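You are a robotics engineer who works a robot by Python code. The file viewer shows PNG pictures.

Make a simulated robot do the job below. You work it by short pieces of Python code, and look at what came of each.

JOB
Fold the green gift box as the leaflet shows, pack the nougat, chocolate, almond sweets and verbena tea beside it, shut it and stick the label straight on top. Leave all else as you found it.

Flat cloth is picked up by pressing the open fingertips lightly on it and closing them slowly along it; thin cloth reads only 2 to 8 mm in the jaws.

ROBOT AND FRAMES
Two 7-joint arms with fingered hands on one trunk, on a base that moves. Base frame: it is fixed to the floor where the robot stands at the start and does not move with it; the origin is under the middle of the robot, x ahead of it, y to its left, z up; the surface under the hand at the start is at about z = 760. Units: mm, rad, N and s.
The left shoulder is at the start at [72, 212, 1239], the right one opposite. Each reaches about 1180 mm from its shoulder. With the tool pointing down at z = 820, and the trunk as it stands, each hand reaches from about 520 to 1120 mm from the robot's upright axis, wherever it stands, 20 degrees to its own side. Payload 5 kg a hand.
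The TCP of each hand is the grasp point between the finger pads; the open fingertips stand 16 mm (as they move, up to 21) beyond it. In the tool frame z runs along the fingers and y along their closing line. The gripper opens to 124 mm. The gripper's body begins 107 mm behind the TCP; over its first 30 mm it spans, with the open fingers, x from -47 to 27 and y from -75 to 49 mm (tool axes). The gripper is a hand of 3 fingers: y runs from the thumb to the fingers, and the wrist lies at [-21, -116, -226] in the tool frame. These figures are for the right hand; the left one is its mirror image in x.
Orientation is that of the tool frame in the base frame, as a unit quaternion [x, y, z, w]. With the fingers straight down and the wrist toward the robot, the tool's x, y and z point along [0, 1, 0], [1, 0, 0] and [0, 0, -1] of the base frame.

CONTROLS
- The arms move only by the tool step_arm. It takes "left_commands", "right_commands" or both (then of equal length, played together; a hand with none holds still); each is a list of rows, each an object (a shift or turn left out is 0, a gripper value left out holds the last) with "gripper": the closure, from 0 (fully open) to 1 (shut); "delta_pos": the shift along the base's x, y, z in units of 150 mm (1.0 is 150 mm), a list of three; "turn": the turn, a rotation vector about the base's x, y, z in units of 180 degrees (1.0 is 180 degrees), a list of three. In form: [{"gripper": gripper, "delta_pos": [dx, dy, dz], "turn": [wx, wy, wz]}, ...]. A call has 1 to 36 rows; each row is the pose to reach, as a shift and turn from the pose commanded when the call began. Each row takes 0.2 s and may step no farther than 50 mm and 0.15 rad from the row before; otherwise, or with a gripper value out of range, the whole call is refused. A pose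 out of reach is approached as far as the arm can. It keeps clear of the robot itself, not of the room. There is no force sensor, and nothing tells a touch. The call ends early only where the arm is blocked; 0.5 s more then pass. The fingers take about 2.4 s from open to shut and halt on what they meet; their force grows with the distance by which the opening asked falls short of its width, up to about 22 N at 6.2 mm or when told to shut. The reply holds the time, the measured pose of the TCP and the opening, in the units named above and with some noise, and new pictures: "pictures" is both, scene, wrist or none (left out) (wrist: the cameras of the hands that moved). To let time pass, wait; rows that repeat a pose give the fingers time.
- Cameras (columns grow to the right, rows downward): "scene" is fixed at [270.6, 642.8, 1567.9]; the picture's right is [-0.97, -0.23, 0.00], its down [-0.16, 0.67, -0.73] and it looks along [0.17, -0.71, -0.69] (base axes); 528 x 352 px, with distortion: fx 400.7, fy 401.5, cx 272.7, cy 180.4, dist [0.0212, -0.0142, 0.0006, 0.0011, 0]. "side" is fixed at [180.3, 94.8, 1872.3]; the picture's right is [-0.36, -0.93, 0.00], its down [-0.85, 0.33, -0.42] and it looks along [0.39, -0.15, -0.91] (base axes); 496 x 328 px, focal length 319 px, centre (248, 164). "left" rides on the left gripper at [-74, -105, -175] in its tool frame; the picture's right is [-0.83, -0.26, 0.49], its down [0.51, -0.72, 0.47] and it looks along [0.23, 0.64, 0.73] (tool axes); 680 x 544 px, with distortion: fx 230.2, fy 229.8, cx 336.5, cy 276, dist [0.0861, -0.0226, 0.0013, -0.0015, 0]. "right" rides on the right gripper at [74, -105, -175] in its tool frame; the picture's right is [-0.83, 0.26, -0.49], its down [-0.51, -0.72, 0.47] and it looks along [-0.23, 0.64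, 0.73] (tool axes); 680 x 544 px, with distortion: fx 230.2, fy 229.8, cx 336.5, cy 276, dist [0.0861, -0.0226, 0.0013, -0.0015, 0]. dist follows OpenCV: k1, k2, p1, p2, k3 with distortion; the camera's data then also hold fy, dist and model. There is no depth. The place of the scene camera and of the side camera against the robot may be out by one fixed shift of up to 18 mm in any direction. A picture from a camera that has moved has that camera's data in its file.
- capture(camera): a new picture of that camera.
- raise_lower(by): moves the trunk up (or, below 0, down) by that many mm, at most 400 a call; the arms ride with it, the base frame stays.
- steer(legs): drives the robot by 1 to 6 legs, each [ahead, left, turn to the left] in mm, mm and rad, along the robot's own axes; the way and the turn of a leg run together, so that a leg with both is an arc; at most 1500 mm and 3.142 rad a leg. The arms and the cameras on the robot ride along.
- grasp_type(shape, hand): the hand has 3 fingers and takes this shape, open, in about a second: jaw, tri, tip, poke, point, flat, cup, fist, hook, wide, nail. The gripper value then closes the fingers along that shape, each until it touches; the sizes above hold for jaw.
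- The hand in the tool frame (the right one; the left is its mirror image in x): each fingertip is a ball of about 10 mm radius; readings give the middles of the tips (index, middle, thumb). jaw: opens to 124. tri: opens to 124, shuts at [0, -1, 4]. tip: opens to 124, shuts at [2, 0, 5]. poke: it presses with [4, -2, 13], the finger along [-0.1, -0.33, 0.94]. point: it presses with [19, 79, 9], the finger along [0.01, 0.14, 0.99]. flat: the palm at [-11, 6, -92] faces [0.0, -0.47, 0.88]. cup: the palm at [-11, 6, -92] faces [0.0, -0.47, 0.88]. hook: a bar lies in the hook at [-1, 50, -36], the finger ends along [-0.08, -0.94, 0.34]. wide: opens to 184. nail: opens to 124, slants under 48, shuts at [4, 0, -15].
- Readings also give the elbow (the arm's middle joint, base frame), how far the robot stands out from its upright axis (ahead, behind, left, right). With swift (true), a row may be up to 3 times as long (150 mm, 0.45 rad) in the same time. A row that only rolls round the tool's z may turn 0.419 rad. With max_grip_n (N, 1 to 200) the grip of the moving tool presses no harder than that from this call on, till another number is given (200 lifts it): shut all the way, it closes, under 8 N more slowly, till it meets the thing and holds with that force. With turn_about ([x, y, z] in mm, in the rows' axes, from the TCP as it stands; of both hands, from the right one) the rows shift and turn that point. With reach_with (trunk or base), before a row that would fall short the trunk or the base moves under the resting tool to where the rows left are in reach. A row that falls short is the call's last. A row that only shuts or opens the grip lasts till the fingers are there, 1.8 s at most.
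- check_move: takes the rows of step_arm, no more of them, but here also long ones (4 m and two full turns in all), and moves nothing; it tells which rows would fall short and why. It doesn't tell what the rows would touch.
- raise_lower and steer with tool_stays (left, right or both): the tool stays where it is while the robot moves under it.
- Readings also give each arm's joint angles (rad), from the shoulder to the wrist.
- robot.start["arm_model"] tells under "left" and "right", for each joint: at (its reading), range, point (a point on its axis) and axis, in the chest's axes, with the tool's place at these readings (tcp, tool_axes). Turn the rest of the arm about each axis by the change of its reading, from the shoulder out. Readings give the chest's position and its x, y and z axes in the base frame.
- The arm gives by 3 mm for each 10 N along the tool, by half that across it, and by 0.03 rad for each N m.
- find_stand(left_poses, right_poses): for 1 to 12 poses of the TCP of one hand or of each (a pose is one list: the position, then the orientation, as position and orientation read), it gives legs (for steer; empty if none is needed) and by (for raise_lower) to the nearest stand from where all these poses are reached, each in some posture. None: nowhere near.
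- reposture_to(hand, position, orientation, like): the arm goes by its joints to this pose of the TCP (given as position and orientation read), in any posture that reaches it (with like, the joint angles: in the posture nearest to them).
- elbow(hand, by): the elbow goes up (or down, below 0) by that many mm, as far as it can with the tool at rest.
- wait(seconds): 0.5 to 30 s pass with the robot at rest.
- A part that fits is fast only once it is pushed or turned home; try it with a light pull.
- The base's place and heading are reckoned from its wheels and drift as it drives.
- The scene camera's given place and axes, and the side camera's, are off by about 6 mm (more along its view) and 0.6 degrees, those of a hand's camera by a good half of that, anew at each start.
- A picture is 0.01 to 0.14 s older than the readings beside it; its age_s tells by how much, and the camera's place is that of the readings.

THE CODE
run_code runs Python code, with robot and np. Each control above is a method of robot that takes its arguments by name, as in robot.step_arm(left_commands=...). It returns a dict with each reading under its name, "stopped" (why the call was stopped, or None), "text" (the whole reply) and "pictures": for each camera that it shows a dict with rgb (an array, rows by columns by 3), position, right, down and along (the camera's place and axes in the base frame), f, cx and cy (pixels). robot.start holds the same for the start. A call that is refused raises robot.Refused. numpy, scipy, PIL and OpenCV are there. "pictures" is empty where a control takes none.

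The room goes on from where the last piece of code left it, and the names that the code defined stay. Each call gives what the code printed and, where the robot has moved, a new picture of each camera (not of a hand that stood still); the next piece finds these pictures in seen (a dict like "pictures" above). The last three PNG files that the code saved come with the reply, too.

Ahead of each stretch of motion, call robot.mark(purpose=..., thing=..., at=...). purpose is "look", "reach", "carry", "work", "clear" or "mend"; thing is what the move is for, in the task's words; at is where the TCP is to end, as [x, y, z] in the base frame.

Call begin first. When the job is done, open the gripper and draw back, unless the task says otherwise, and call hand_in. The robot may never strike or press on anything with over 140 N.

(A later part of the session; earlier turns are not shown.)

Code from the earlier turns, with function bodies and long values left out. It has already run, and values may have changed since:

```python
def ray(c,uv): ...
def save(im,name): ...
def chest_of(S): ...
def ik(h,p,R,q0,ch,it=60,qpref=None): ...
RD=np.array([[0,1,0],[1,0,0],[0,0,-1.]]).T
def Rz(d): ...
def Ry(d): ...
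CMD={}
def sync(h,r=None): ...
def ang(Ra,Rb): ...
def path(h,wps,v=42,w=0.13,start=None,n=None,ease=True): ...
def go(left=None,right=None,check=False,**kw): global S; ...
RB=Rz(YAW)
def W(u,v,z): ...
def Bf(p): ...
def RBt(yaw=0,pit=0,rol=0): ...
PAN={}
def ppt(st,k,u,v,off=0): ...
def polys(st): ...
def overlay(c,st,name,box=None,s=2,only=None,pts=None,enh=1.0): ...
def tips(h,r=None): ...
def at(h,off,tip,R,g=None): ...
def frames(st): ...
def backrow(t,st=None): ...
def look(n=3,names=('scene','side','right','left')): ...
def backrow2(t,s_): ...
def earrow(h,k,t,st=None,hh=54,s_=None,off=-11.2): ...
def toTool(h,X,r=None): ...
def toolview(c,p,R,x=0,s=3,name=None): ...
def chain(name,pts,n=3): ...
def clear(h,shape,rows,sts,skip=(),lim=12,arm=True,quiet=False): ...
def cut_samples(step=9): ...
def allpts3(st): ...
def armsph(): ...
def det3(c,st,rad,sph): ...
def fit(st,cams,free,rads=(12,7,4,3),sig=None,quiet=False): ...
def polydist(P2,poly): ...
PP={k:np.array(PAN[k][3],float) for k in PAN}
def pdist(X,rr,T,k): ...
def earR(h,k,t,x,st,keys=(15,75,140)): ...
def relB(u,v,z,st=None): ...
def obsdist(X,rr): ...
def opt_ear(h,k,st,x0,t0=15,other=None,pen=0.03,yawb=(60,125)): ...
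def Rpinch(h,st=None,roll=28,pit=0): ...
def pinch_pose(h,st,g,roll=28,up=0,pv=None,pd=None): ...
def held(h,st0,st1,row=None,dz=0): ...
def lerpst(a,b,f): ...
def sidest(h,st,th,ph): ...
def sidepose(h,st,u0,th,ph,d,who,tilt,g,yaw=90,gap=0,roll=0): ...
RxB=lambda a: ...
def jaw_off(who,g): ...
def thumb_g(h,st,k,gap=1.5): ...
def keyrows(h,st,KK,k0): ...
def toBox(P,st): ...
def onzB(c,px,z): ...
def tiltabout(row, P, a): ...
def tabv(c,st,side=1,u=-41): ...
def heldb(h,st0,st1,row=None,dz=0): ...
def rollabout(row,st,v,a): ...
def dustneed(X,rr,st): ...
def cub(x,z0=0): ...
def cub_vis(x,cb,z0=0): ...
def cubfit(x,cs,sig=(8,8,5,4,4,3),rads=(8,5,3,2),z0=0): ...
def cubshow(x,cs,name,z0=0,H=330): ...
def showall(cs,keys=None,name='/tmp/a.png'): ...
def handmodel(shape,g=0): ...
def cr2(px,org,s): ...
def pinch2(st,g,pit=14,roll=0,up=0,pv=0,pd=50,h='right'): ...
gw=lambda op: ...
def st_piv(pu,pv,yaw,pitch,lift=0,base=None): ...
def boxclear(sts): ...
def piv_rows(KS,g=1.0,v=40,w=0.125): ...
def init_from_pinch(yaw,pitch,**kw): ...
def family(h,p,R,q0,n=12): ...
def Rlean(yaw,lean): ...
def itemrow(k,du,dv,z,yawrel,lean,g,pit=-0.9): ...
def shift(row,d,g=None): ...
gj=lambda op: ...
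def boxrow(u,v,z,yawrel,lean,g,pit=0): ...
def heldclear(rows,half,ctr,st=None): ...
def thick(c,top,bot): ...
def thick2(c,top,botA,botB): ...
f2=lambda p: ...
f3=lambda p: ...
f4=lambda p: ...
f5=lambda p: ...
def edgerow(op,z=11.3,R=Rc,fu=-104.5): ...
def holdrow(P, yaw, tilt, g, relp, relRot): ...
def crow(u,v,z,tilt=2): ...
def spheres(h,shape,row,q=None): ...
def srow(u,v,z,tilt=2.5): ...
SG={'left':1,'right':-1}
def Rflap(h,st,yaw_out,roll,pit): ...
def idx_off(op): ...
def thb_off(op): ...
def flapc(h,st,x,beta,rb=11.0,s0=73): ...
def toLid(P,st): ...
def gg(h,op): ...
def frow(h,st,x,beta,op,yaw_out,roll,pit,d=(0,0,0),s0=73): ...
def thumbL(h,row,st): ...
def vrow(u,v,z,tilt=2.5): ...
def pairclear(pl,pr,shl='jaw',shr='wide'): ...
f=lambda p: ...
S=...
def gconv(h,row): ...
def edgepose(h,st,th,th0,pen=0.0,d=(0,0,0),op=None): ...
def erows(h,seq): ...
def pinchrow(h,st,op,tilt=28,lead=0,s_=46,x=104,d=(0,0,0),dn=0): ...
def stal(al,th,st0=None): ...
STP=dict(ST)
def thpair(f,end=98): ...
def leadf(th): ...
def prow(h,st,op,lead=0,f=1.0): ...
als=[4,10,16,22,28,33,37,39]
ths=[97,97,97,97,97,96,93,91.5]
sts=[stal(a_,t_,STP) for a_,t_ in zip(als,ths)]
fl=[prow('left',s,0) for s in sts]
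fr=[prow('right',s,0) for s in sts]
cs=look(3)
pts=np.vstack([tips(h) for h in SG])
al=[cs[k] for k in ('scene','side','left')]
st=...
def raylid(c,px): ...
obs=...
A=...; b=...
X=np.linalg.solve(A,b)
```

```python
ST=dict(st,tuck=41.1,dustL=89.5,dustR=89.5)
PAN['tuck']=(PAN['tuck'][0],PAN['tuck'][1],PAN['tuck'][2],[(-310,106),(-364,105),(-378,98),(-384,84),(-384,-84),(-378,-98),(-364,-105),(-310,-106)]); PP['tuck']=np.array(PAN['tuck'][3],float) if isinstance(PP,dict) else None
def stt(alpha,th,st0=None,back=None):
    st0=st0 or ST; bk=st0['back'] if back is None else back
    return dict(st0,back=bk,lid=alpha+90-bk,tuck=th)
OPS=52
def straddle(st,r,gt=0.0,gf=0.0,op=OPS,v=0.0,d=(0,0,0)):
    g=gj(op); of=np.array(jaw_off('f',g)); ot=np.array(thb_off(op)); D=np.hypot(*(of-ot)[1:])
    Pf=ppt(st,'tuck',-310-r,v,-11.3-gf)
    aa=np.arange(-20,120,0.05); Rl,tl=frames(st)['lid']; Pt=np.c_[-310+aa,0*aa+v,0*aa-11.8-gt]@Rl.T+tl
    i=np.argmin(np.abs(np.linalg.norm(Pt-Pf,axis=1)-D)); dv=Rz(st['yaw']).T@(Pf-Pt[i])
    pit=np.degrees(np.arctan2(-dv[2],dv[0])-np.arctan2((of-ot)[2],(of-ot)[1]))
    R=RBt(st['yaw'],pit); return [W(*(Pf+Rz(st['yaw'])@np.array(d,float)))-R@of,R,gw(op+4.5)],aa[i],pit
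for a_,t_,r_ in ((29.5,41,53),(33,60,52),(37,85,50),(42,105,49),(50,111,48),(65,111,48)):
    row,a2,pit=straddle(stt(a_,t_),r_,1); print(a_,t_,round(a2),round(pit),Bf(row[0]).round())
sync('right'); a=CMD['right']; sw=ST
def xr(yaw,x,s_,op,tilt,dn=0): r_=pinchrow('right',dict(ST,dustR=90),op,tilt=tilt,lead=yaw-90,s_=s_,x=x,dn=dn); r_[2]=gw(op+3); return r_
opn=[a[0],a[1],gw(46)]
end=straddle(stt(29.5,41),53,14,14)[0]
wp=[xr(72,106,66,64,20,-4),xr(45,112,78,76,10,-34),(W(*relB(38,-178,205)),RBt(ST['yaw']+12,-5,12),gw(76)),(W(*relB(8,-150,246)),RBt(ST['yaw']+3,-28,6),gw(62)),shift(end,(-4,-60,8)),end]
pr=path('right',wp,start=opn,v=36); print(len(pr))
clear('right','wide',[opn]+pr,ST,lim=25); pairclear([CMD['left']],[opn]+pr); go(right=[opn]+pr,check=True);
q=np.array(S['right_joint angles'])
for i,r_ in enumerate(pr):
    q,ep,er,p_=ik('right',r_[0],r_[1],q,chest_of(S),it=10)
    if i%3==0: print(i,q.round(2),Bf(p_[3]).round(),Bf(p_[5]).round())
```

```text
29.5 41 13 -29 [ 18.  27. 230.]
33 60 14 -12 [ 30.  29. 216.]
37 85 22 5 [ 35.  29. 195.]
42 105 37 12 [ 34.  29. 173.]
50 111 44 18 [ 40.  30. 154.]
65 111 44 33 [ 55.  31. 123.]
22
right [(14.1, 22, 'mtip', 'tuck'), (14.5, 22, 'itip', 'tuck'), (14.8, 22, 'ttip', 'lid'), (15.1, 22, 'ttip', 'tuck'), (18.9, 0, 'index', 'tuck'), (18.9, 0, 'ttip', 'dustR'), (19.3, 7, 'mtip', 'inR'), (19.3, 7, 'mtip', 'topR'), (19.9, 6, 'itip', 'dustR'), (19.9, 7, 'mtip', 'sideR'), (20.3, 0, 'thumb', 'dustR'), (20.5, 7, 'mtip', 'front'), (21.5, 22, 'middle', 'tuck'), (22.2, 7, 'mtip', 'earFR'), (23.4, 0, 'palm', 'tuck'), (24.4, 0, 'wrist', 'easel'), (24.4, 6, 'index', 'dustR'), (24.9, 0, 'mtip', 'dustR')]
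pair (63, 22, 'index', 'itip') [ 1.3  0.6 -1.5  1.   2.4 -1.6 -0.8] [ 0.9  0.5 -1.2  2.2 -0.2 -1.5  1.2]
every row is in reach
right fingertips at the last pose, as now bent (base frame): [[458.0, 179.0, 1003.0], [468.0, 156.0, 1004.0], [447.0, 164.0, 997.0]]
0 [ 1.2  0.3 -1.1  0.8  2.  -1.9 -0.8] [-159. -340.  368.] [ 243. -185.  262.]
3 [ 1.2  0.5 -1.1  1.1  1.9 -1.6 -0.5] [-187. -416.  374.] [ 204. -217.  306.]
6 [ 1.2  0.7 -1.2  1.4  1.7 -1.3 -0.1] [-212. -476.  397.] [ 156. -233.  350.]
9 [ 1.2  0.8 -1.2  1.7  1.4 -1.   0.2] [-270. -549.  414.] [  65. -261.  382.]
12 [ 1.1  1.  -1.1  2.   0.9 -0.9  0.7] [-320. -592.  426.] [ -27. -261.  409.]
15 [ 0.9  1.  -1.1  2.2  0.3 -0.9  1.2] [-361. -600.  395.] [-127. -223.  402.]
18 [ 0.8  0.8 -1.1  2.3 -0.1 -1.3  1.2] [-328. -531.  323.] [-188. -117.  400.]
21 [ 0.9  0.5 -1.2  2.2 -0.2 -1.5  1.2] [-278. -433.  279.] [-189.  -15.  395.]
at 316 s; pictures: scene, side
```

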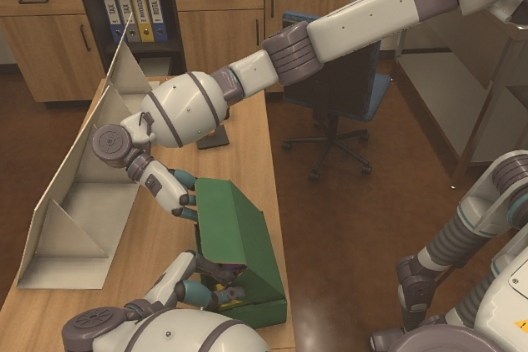

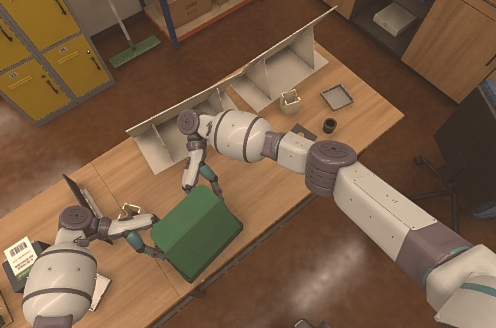

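```python
OPS=60
robot.mark(purpose='clear',thing='dust flaps of the gift box',at=a[0].tolist())
r=go(right=[opn]); print([toLid(t,ST).round(1) for t in tips('right')],[toLid(t,ST).round(1) for t in tips('left')])
cs=look(3); al=[cs[k] for k in ('scene','side','left')]
st=fit(ST,al,['u','v','yaw','back','lid','dustR','tuck'],rads=(4,3,2),sig=dict(u=3,back=2,lid=3,dustR=5))
save(np.hstack([overlay(cs['scene'],st,None,(180,150,320,350),s=4),overlay(cs['left'],st,None,(220,110,440,430),s=2.5,enh=1.5),overlay(cs['side'],st,None,(145,170,255,295),s=6.4)]),'/tmp/b.png')
```

```text
right at [517.2, 73.1, 906.1] err [-0.4 -0.1  0. ] rot err 0.003 open 47.5 q [1.22, 0.291, -1.159, 0.764, 2.014, -1.923, -0.859]
[array([101.6, -75.7,  41.9]), array([ 91.2, -74.1,  62.8]), array([  99.7, -143. ,   52.3])] [array([100.9, 100. ,  36.7]), array([91.9, 99.2, 60.8]), array([ 99.3, 117.6,  45.8])]
[93, 148, 119] rms 0.73 {'u': '9.1(0.3)', 'v': '22.5(0.2)', 'yaw': '5.8(0.1)', 'back': '88.7(0.3)', 'lid': '30.3(0.3)', 'dustR': '90.1(4.9)', 'tuck': '42.7(0.8)'}
at 318 s; pictures: scene, right, side, b.png
```

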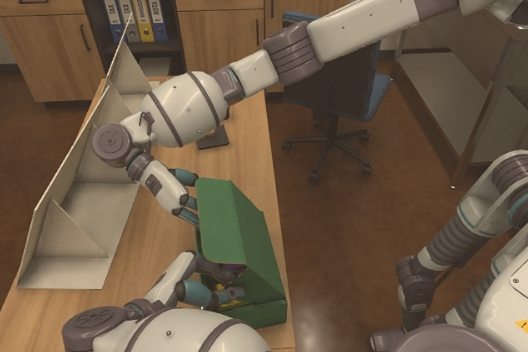

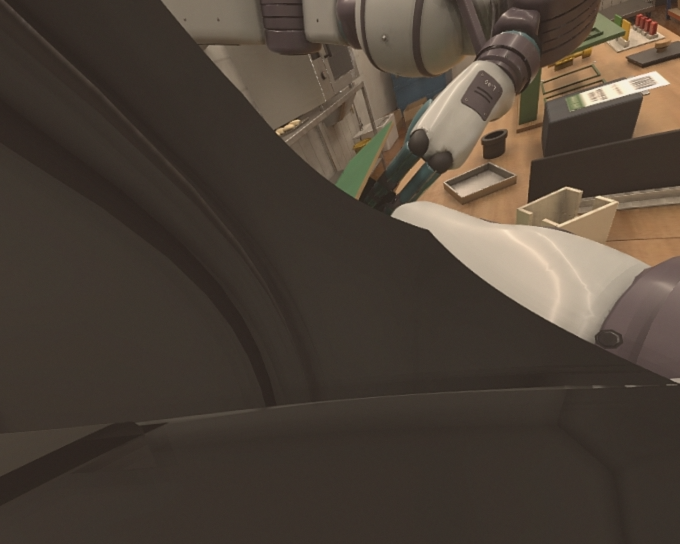

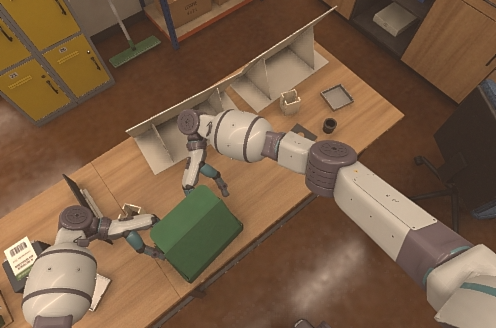

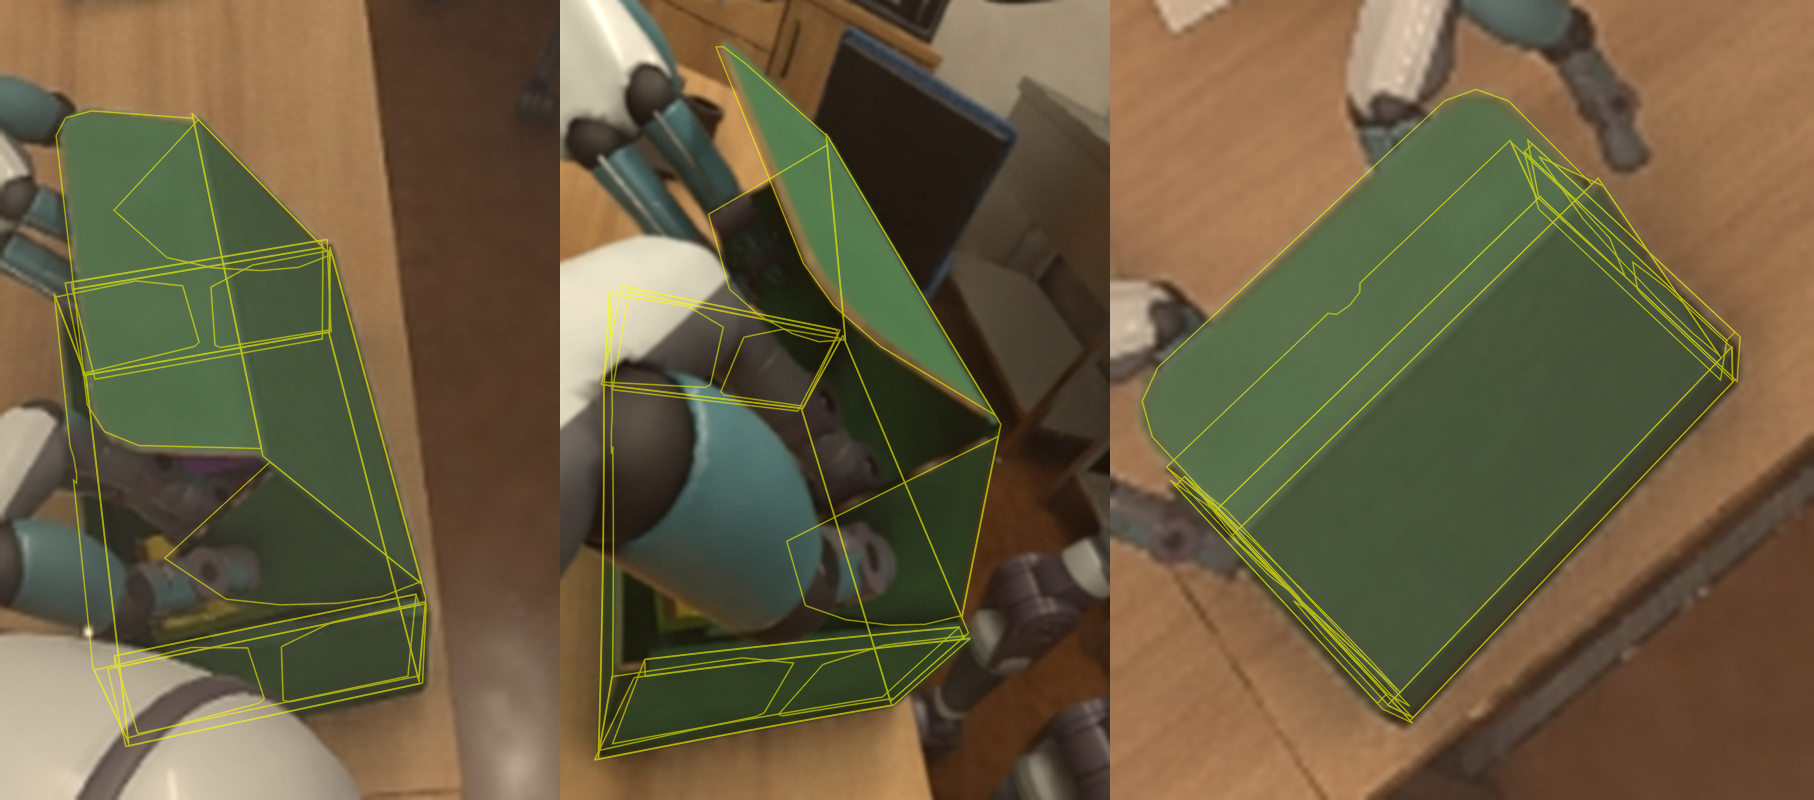

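```python
ST=dict(st,tuck=41.5,dustR=89.5); al0=ST['back']+ST['lid']-90
end=straddle(stt(al0,41.5),53,14,14)[0]; end2=straddle(stt(al0,41.5),53,1.0,3.5,d=(0,0,-2.5))[0]
wp=[xr(72,106,66,64,20,-4),xr(45,112,78,76,10,-34),(W(*relB(38,-178,205)),RBt(ST['yaw']+12,-5,12),gw(76)),(W(*relB(8,-150,246)),RBt(ST['yaw']+3,-28,6),gw(66)),shift(end,(-4,-60,8)),shift(end,(0,-6,0))]
pr=path('right',wp,v=38); pr+=[[(pr[-1][0]+2*end2[0])/3,end2[1],end2[2]],end2]
b_=clear('right','wide',pr[:-2],ST,lim=18)
if min(d for d,i in b_.values())>10:
    robot.mark(purpose='reach',thing='tuck flap of the gift box',at=end2[0].tolist())
    r=go(right=pr)
def toTuck(P,st): T=frames(st)['tuck']; L=(np.array(P)-T[1])@T[0]; return np.array([-L[0]-310,L[1],L[2]])
tp=tips('right'); print(toTuck(tp[0],ST),toTuck(tp[1],ST),toLid(tp[2],ST),Bf(np.array(S['right_elbow'])))
cs=look(3); al=[cs[k] for k in ('scene','side','left')]
st=fit(ST,al,['u','v','yaw','back','lid','tuck'],rads=(4,3,2),sig=dict(u=3,back=2,lid=3,dustR=5))
save(np.hstack([overlay(cs['scene'],st,None,(180,150,320,350),s=4,pts=tp),overlay(cs['left'],st,None,(220,110,440,430),s=2.5,enh=1.5,pts=tp)]),'/tmp/b.png')
```

```text
right [(14.4, 21, 'mtip', 'tuck'), (14.8, 21, 'itip', 'tuck'), (15.5, 21, 'ttip', 'lid'), (15.8, 21, 'ttip', 'tuck')]
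right at [458.6, 168.6, 991.0] err [-1.5 -0.   0.8] rot err 0.008 open 56.3 q [0.853, 0.56, -1.213, 2.22, -0.295, -1.436, 1.227]
[ 53.5  13.1 -13.7] [ 53.7 -11.9 -13.3] [135.2   4.3 -14.3] [-290.4 -439.6  271.6]
[65, 95, 105] rms 0.77 {'u': '8.7(0.5)', 'v': '22.9(0.2)', 'yaw': '5.8(0.1)', 'back': '88.8(0.4)', 'lid': '30.4(0.4)', 'tuck': '40.5(0.6)'}
at 323 s; pictures: scene, right, side, b.png
```

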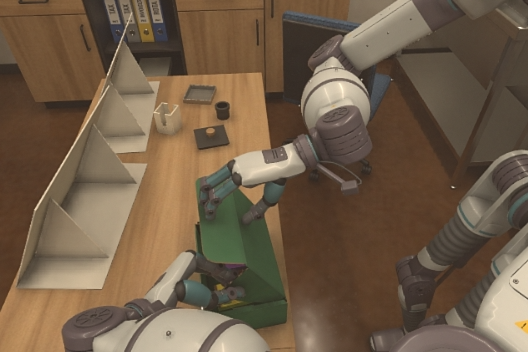

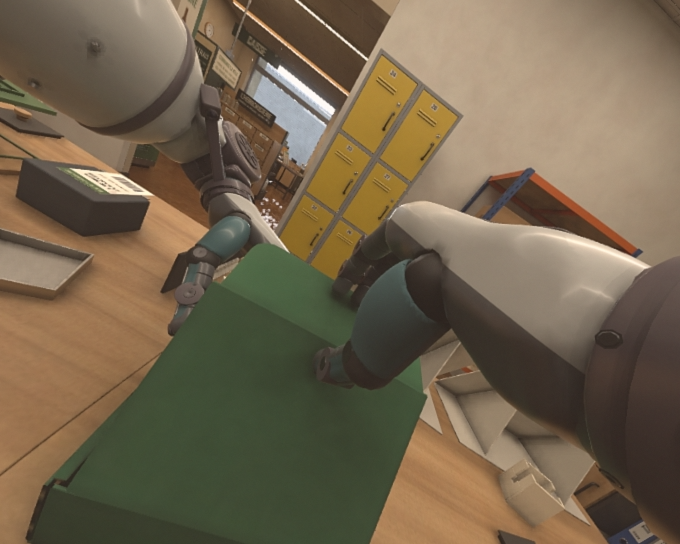

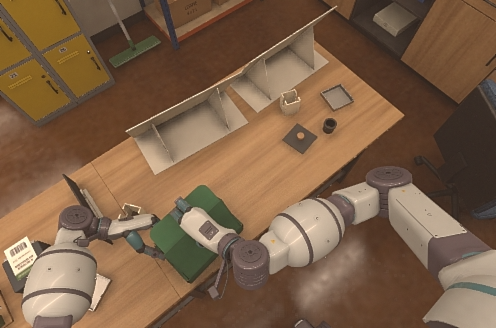

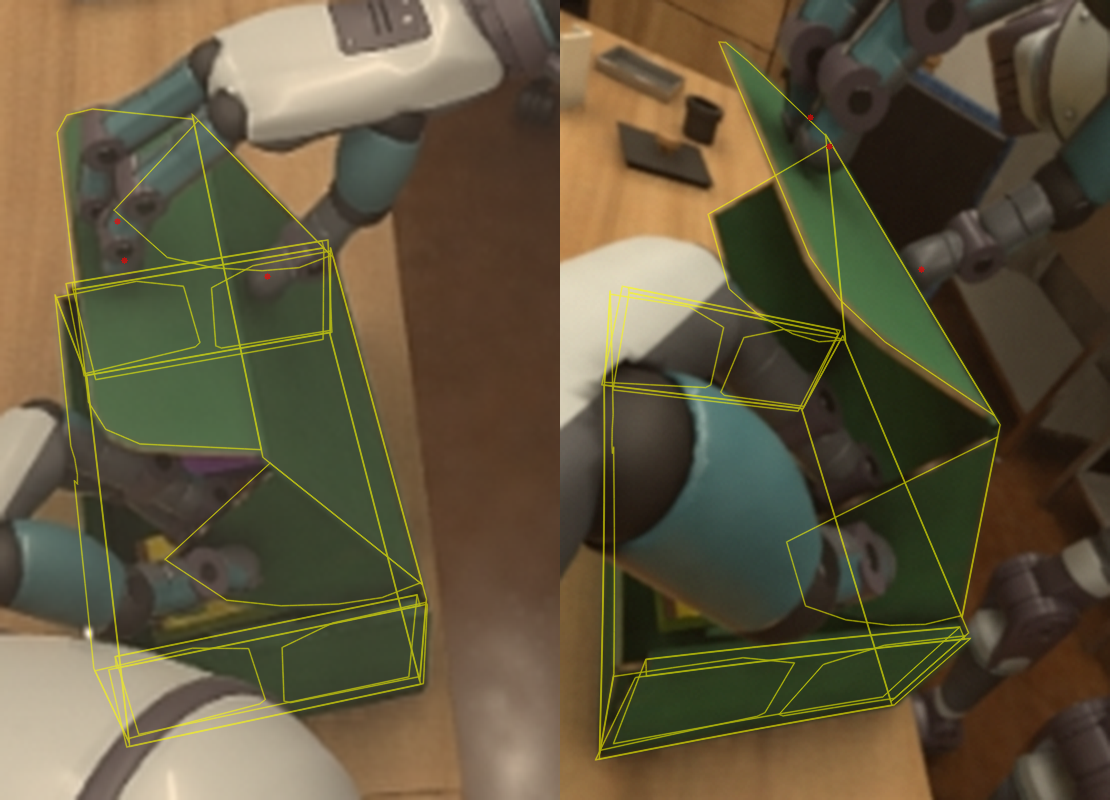

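```python
b=CMD['left']
robot.mark(purpose='clear',thing='dust flaps of the gift box',at=b[0].tolist())
r=go(left=[[b[0],b[1],gj(40)]]); print([toLid(t,ST).round(1) for t in tips('left')])
cs=look(3); al=[cs[k] for k in ('scene','side','left')]
st=fit(ST,al,['u','v','yaw','back','lid','tuck','dustL'],rads=(4,3,2),sig=dict(u=3,back=2,lid=3,dustL=5)); ST=dict(st,dustL=89.5)
save(np.hstack([overlay(cs['scene'],st,None,(180,150,320,350),s=4),overlay(cs['left'],st,None,(220,110,440,430),s=2.5,enh=1.5)]),'/tmp/b.png')
def xl(yaw,x,s_,op,tilt,dn=0): return pinchrow('left',dict(ST,dustL=90),op,tilt=tilt,lead=yaw-90,s_=s_,x=x,dn=dn)
Rb=RB@Rz(ST['yaw'])@Ry(-12)@Rz(-90)@Ry(-38)@RD
def backrow(gap,v=4,z=58,op=0): return list(at('left',(-16,10,5),relB(-76.5-1.15-10-gap,v,z,ST),Rb,1.0))
wp=[xl(84,110,84,44,20,0),xl(78,116,104,44,10,-30),(W(*relB(40,185,140)),RB@Rz(ST['yaw'])@Ry(18)@Rz(-85)@Ry(-15)@RD,gj(26)),(W(*relB(-105,175,105)),RB@Rz(ST['yaw'])@Ry(-6)@Rz(-90)@Ry(-32)@RD,1.0),backrow(22,60,66),backrow(10)]
pl=path('left',wp,v=38); print(len(pl)); clear('left','jaw',pl,ST,lim=25); pairclear(pl,[CMD['right']]); go(left=pl,check=True)
clear('left','jaw',[backrow(0)],ST,lim=16,arm=False)
q=np.array(S['left_joint angles'])
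for i,r_ in enumerate(pl):
    q,ep,er,p_=ik('left',r_[0],r_[1],q,chest_of(S),it=10)
    if i%3==0 or i==len(pl)-1: print(i,q.round(2),Bf(p_[3]).round(),Bf(p_[5]).round())
```

```text
left at [420.9, 263.8, 908.3] err [-2.6 -1.   4.2] rot err 0.005 open 42.3 q [1.307, 0.56, -1.492, 1.033, 2.379, -1.621, -0.806]
[array([100.4,  77.2,  39. ]), array([91.4, 76.7, 59.2]), array([ 98.3, 138.2,  47.7])]
[63, 100, 103] rms 0.78 {'u': '8.7(0.5)', 'v': '22.4(0.2)', 'yaw': '5.8(0.1)', 'back': '88.9(0.4)', 'lid': '30.1(0.5)', 'tuck': '40.9(0.6)', 'dustL': '87.0(0.8)'}
17
left [(8.9, 16, 'mtip', 'back'), (10.1, 16, 'middle', 'back'), (13.2, 16, 'middle', 'lid'), (13.5, 12, 'mtip', 'sideL'), (13.7, 0, 'ttip', 'dustL'), (14.8, 2, 'itip', 'dustL'), (15.4, 12, 'mtip', 'earBL'), (15.8, 0, 'thumb', 'dustL'), (16.9, 12, 'mtip', 'topL'), (17.9, 12, 'middle', 'sideL'), (18.4, 13, 'mtip', 'lid'), (18.8, 16, 'thumb', 'back'), (18.9, 12, 'mtip', 'dustL'), (19.1, 12, 'mtip', 'inL'), (20.3, 16, 'thumb', 'lid'), (20.4, 12, 'middle', 'earBL'), (20.9, 12, 'middle', 'topL'), (21.3, 16, 'ttip', 'back'), (22.7, 2, 'index', 'dustL'), (22.9, 12, 'middle', 'dustL'), (23.2, 12, 'middle', 'inL')]
pair (62, 0, 'index', 'itip') [ 0.7  0.9 -1.2  1.8  2.5 -0.5 -2. ] [ 0.8  0.6 -1.2  2.2 -0.3 -1.4  1.2]
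every row is in reach
left fingertips at the last pose, as now bent (base frame): [[347.0, 98.0, 828.0], [367.0, 108.0, 834.0], [339.0, 149.0, 795.0]]
left [(-1.1, 0, 'mtip', 'back'), (0.1, 0, 'middle', 'back'), (3.6, 0, 'middle', 'lid'), (8.8, 0, 'thumb', 'back'), (10.7, 0, 'thumb', 'lid'), (11.3, 0, 'ttip', 'back'), (15.7, 0, 'mtip', 'lid'), (15.9, 0, 'thumb', 'dustL')]
0 [ 1.3  0.6 -1.5  1.   2.4 -1.6 -0.8] [-174.  431.  417.] [208. 268. 262.]
3 [ 1.4  0.7 -1.5  1.2  2.2 -1.3 -0.8] [-205.  496.  447.] [177. 318. 311.]
6 [ 1.2  0.9 -1.4  1.5  2.2 -1.  -1.1] [-287.  575.  447.] [ 90. 381. 318.]
9 [ 0.9  1.2 -1.2  1.8  2.4 -0.8 -1.5] [-402.  636.  446.] [-59. 412. 277.]
12 [ 0.7  1.1 -1.1  1.9  2.6 -0.6 -2. ] [-440.  631.  404.] [-139.  371.  209.]
15 [ 0.7  0.9 -1.2  1.9  2.5 -0.5 -2. ] [-408.  579.  334.] [-138.  273.  163.]
16 [ 0.7  0.9 -1.2  1.8  2.5 -0.5 -2. ] [-395.  568.  327.] [-129.  255.  161.]
at 325 s; pictures: scene, left, side, b.png
```

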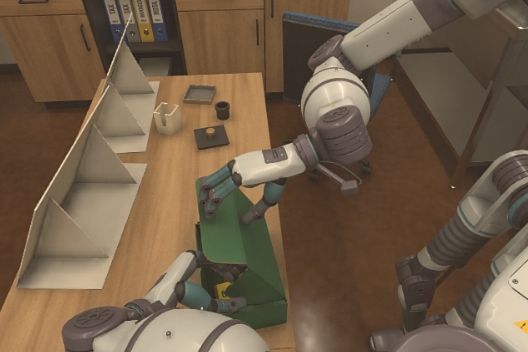

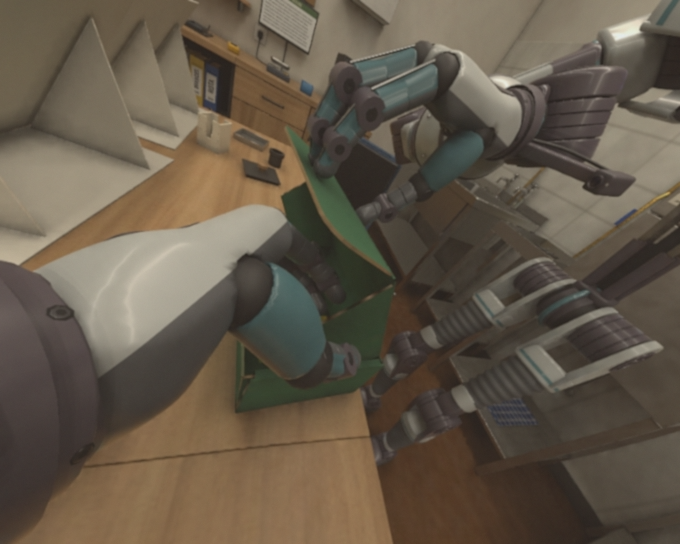

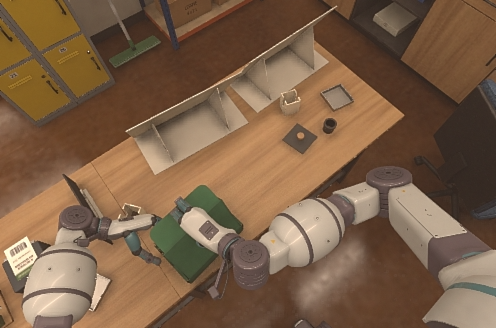

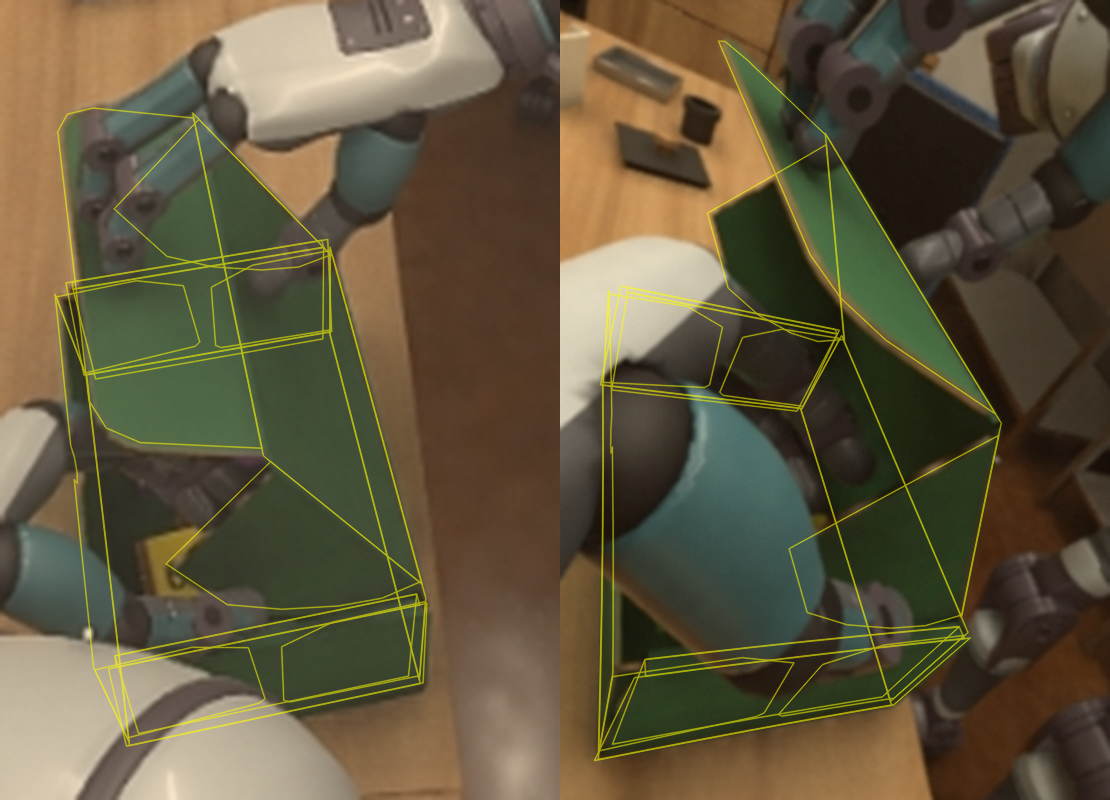

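```python
wp=[xl(84,110,84,44,20,0),xl(78,116,104,44,10,-30),(W(*relB(40,190,140)),RB@Rz(ST['yaw'])@Ry(18)@Rz(-85)@Ry(-15)@RD,gj(26)),(W(*relB(-120,180,105)),RB@Rz(ST['yaw'])@Ry(-6)@Rz(-90)@Ry(-32)@RD,1.0),backrow(28,70,66),backrow(10,8)]
pl=path('left',wp,v=40); b_=clear('left','jaw',pl,ST,lim=16); pl+=[backrow(3.0)]
if min(d for d,i in b_.values())>8:
    robot.mark(purpose='reach',thing='back wall of the gift box',at=pl[-1][0].tolist())
    r=go(left=pl,max_grip_n=200); print([toBox(t,ST).round(1) for t in tips('left')],Bf(np.array(S['left_elbow'])))
cs=look(3); al=[cs[k] for k in ('scene','side','left','right')]
st=fit(ST,al,['u','v','yaw','back','lid','tuck'],rads=(4,3,2),sig=dict(u=3,back=2,lid=3,dustL=5)); tp=np.vstack([tips('left'),tips('right')])
save(np.hstack([overlay(cs['scene'],st,None,(180,150,320,350),s=4,pts=tp),overlay(cs['left'],st,None,(140,110,440,430),s=2.5,enh=1.5,pts=tp)]),'/tmp/b.png')
```

```text
left [(8.9, 16, 'mtip', 'back'), (10.1, 16, 'middle', 'back'), (13.2, 16, 'middle', 'lid'), (13.7, 0, 'ttip', 'dustL'), (14.7, 2, 'itip', 'dustL'), (15.8, 0, 'thumb', 'dustL')]
left at [351.3, 127.9, 816.0] err [-1.4 -2.   3.5] rot err 0.007 open 0.2 q [0.634, 0.894, -1.115, 1.831, 2.386, -0.501, -1.939]
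[array([-116. ,    5.3,   52.5]), array([-92.2,  10.5,  57.9]), array([-106.2,   16.2,   50.4])] [-406.6  561.3  310.8]
[116, 128, 6, 38] rms 0.82 {'u': '8.4(0.4)', 'v': '25.6(0.2)', 'yaw': '5.6(0.2)', 'back': '88.5(0.3)', 'lid': '27.7(0.5)', 'tuck': '47.9(0.6)'}
at 329 s; pictures: scene, left, side, b.png
```

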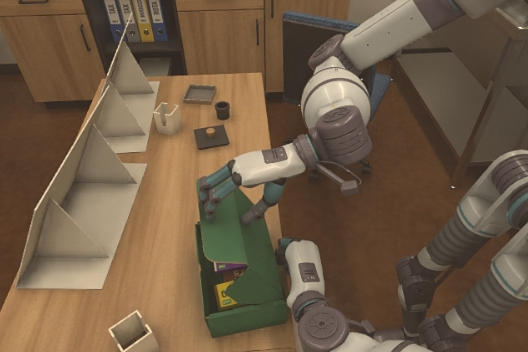

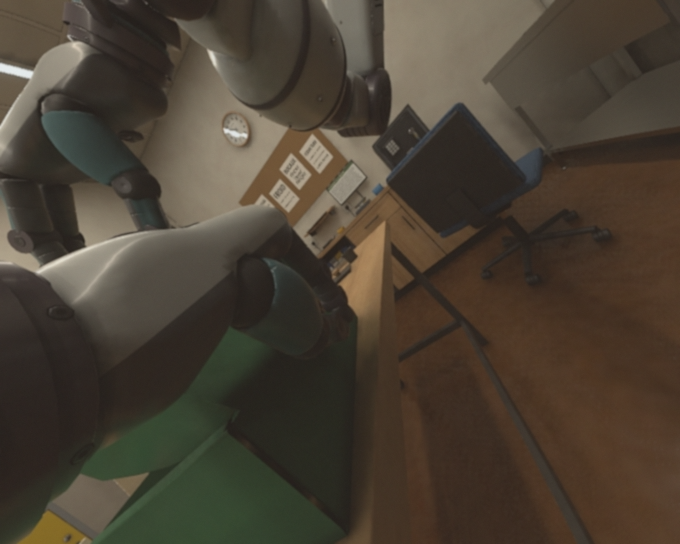

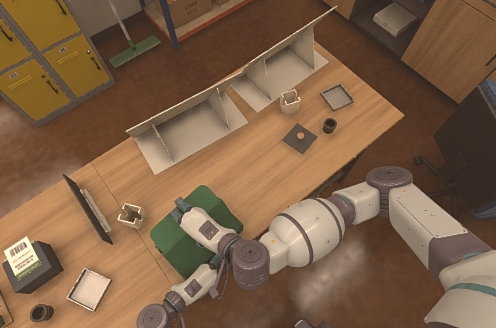

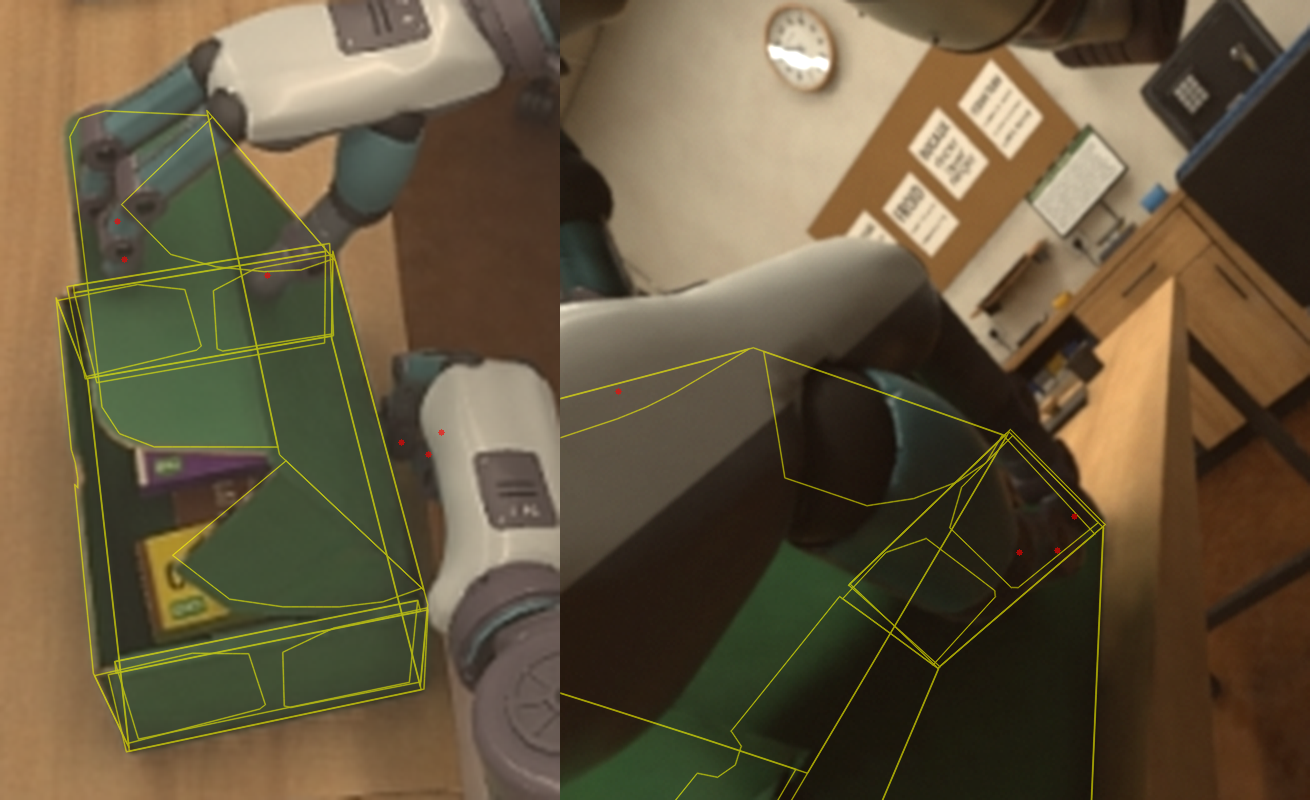

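```python
ST=dict(ST,u=8.6,v=22.6,yaw=5.8,back=88.9); gR=CMD['right'][2]
def srow2(a_,t_,r_,gt=0.8,d=(0.8,0,-1.2),back=None):
    row,a2,pit=straddle(stt(a_,t_,back=back),r_,gt,0,op=56.5,d=d); row[2]=gR; return row
seq=[(29,45,53.3),(30,53,52.8),(31.5,62,52),(33,71,51.2),(35,80,50.3),(37,89,49.3),(39.5,97,48.4),(42.5,104,47.5),(46,109,46.8),(50,112,46.3),(54,113,46.2)]
bks=np.interp(range(len(seq)),[0,6],[88.9,89.8])
fr=[srow2(*s,back=b_) for s,b_ in zip(seq,bks)]; sts=[stt(s[0],s[1],back=b_) for s,b_ in zip(seq,bks)]
print([round(ang(a[1],b[1]),2) for a,b in zip([CMD['right']]+fr,fr)])
fl=[shift(CMD['left'],Rz(5.8)@np.array([x,-3,0])) for x in (1.5,3.0,3.5)]
clear('right','wide',fr,sts,lim=15); pairclear(fl,fr); r=go(left=fl,right=fr,check=True)
```

```text
[np.float64(0.05), np.float64(0.11), np.float64(0.12), np.float64(0.1), np.float64(0.09), np.float64(0.07), np.float64(0.05), np.float64(0.04), np.float64(0.04), np.float64(0.05), np.float64(0.06)]
right [(-1.4, 0, 'mtip', 'tuck'), (-1.1, 0, 'itip', 'tuck'), (-1.0, 10, 'ttip', 'lid'), (5.0, 10, 'middle', 'tuck'), (8.1, 6, 'thumb', 'lid'), (9.8, 0, 'ttip', 'tuck'), (13.0, 10, 'index', 'tuck'), (13.1, 2, 'thumb', 'tuck')]
pair (75, 8, 'middle', 'ttip') [ 0.6  0.9 -1.1  1.8  2.4 -0.5 -1.9] [ 1.   0.4 -1.1  1.8  0.6 -1.6  1. ]
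every row is in reach
left fingertips at the last pose, as now bent (base frame): [[352.0, 117.0, 814.0], [372.0, 131.0, 819.0], [357.0, 131.0, 812.0]]
right fingertips at the last pose, as now bent (base frame): [[509.0, 202.0, 888.0], [520.0, 181.0, 888.0], [446.0, 162.0, 909.0]]
at 329 s; pictures: scene, side
```

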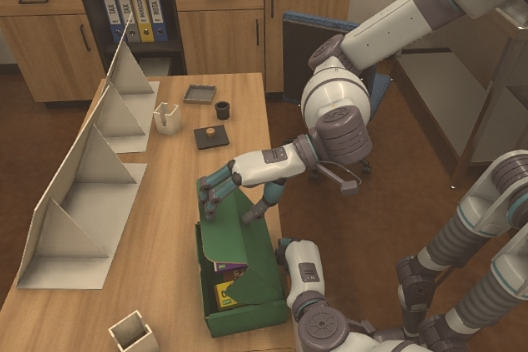

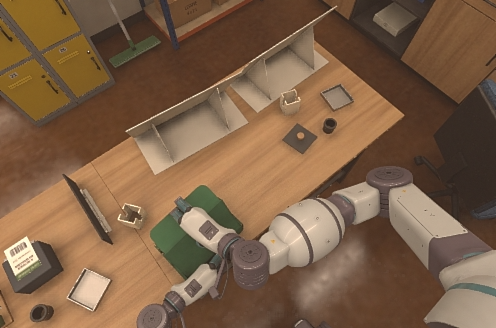

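```python
robot.mark(purpose='work',thing='tuck flap of the gift box',at=fr[-1][0].tolist())
r=go(left=fl,right=fr); st=sts[-1]; tp=tips('right'); print(toTuck(tp[0],st),toTuck(tp[1],st),toLid(tp[2],st),[toBox(t,ST).round(1) for t in tips('left')])
cs=look(3); al=[cs[k] for k in ('scene','side','right')]; tp=np.vstack([tips('left'),tips('right')])
save(np.hstack([overlay(cs['scene'],st,None,(180,170,320,350),s=5,pts=tp),overlay(cs['scene'],None,None,(180,170,320,350),s=5,enh=1.6)]),'/tmp/b.png')
overlay(cs['right'],st,'/tmp/a.png',(60,150,500,544),s=2,pts=tp,enh=1.3);
```

```text
left at [354.6, 126.3, 816.8] err [-2.6 -2.4  4.3] rot err 0.008 open 0.2 q [0.642, 0.888, -1.117, 1.827, 2.381, -0.501, -1.93]
right at [482.1, 180.7, 902.3] err [-0.1  1.3  0.2] rot err 0.006 open 56.7 q [0.988, 0.405, -1.054, 1.815, 0.559, -1.618, 0.967]
[ 48.8  12.8 -12.1] [ 48.1 -11.1 -11.4] [ 96.3   4.7 -11. ] [array([-113.6,    2.3,   53.3]), array([-90.2,   7.7,  59.1]), array([-103.8,   13.2,   51.2])]
at 332 s; pictures: scene, right, left, side, b.png, a.png
```

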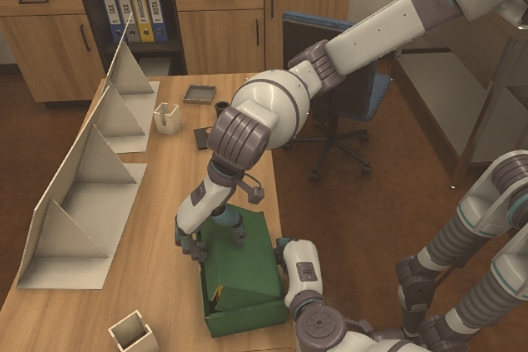

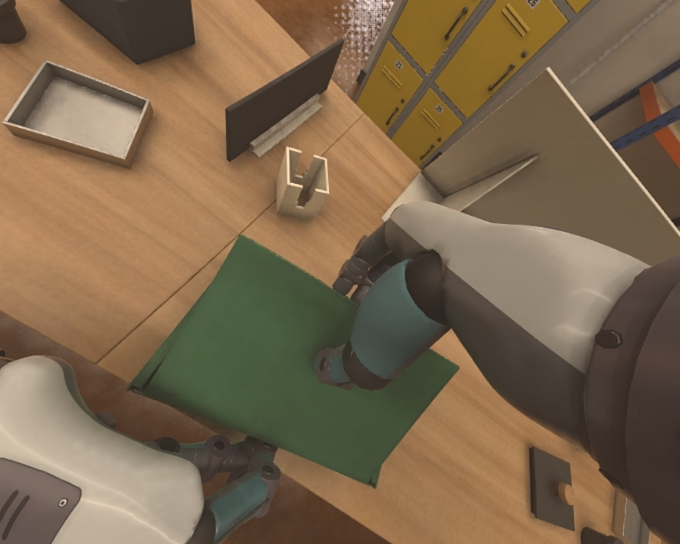

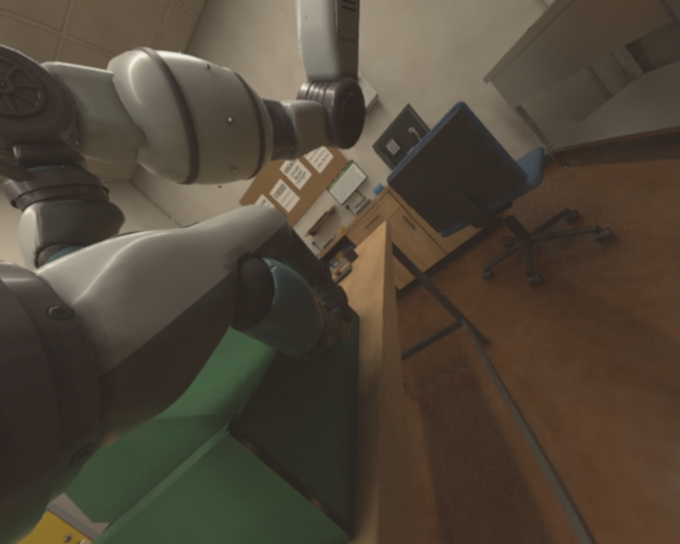

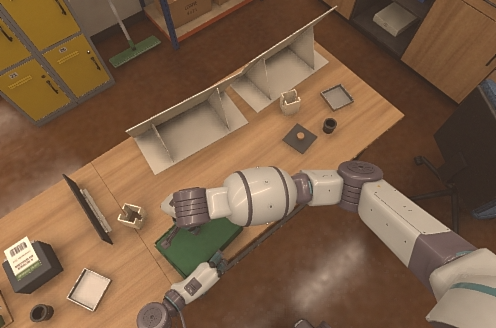

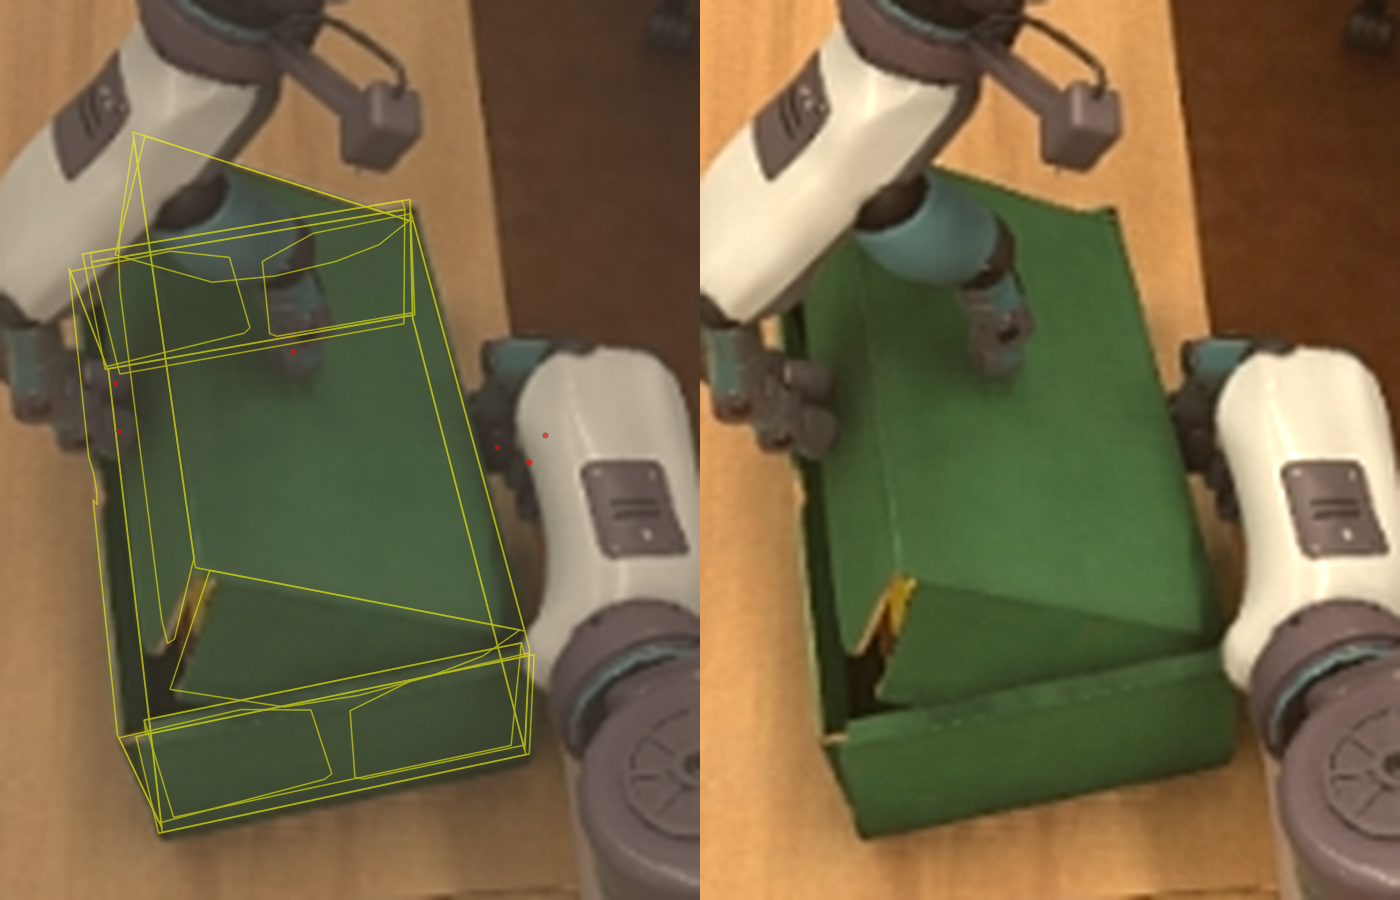

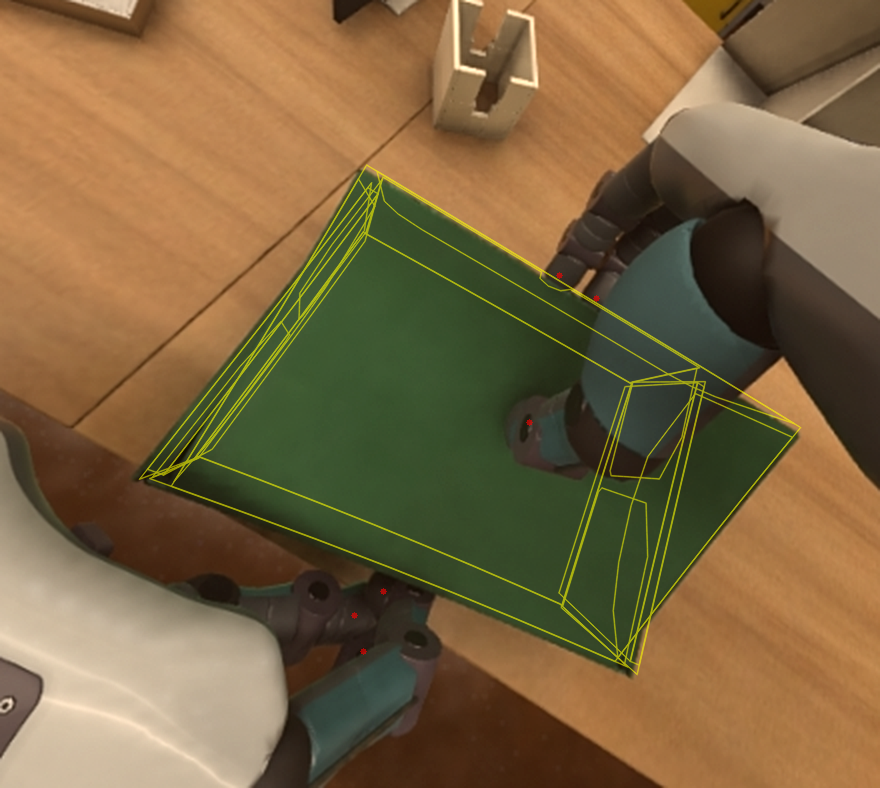

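```python
seq=[(57.5,114,46.5),(60.5,114,46.5),(63,114,46.5),(65.3,113,46.3)]
fr=[srow2(*s,back=89.8,d=(0,0,-1.0)) for s in seq]; sts=[stt(s[0],s[1],back=89.8) for s in seq]
clear('right','wide',fr,sts,lim=12)
robot.mark(purpose='work',thing='lid of the gift box',at=fr[-1][0].tolist())
r=go(right=fr); st=sts[-1]; tp=tips('right'); print(toTuck(tp[0],st),toTuck(tp[1],st),toLid(tp[2],st),[toBox(t,ST).round(1) for t in tp])
cs=look(3); al=[cs[k] for k in ('scene','side','right')]
save(np.hstack([overlay(cs['scene'],st,None,(180,190,320,350),s=5,pts=tp),overlay(cs['scene'],None,None,(180,190,320,350),s=5,enh=1.7)]),'/tmp/b.png')
overlay(cs['right'],None,'/tmp/a.png',(100,200,500,500),s=2.6,enh=1.5);
```

```text
right [(-0.5, 3, 'ttip', 'lid'), (0.1, 0, 'itip', 'tuck'), (0.3, 0, 'mtip', 'tuck'), (4.2, 0, 'middle', 'tuck'), (9.0, 3, 'mtip', 'front'), (9.1, 3, 'thumb', 'lid'), (9.6, 3, 'itip', 'front')]
right at [490.1, 184.1, 880.3] err [-0.1  0.8  0.4] rot err 0.006 open 56.7 q [1.014, 0.342, -1.025, 1.635, 0.709, -1.667, 0.881]
[ 46.9  13.8 -11.2] [ 47.9 -11.4 -11.1] [ 94.9   4.2 -12.7] [array([73.4, 13.8, 98.8]), array([ 73.3, -11.4,  97.8]), array([  4.1,   4.2, 133.2])]
at 333 s; pictures: scene, right, side, b.png, a.png
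```

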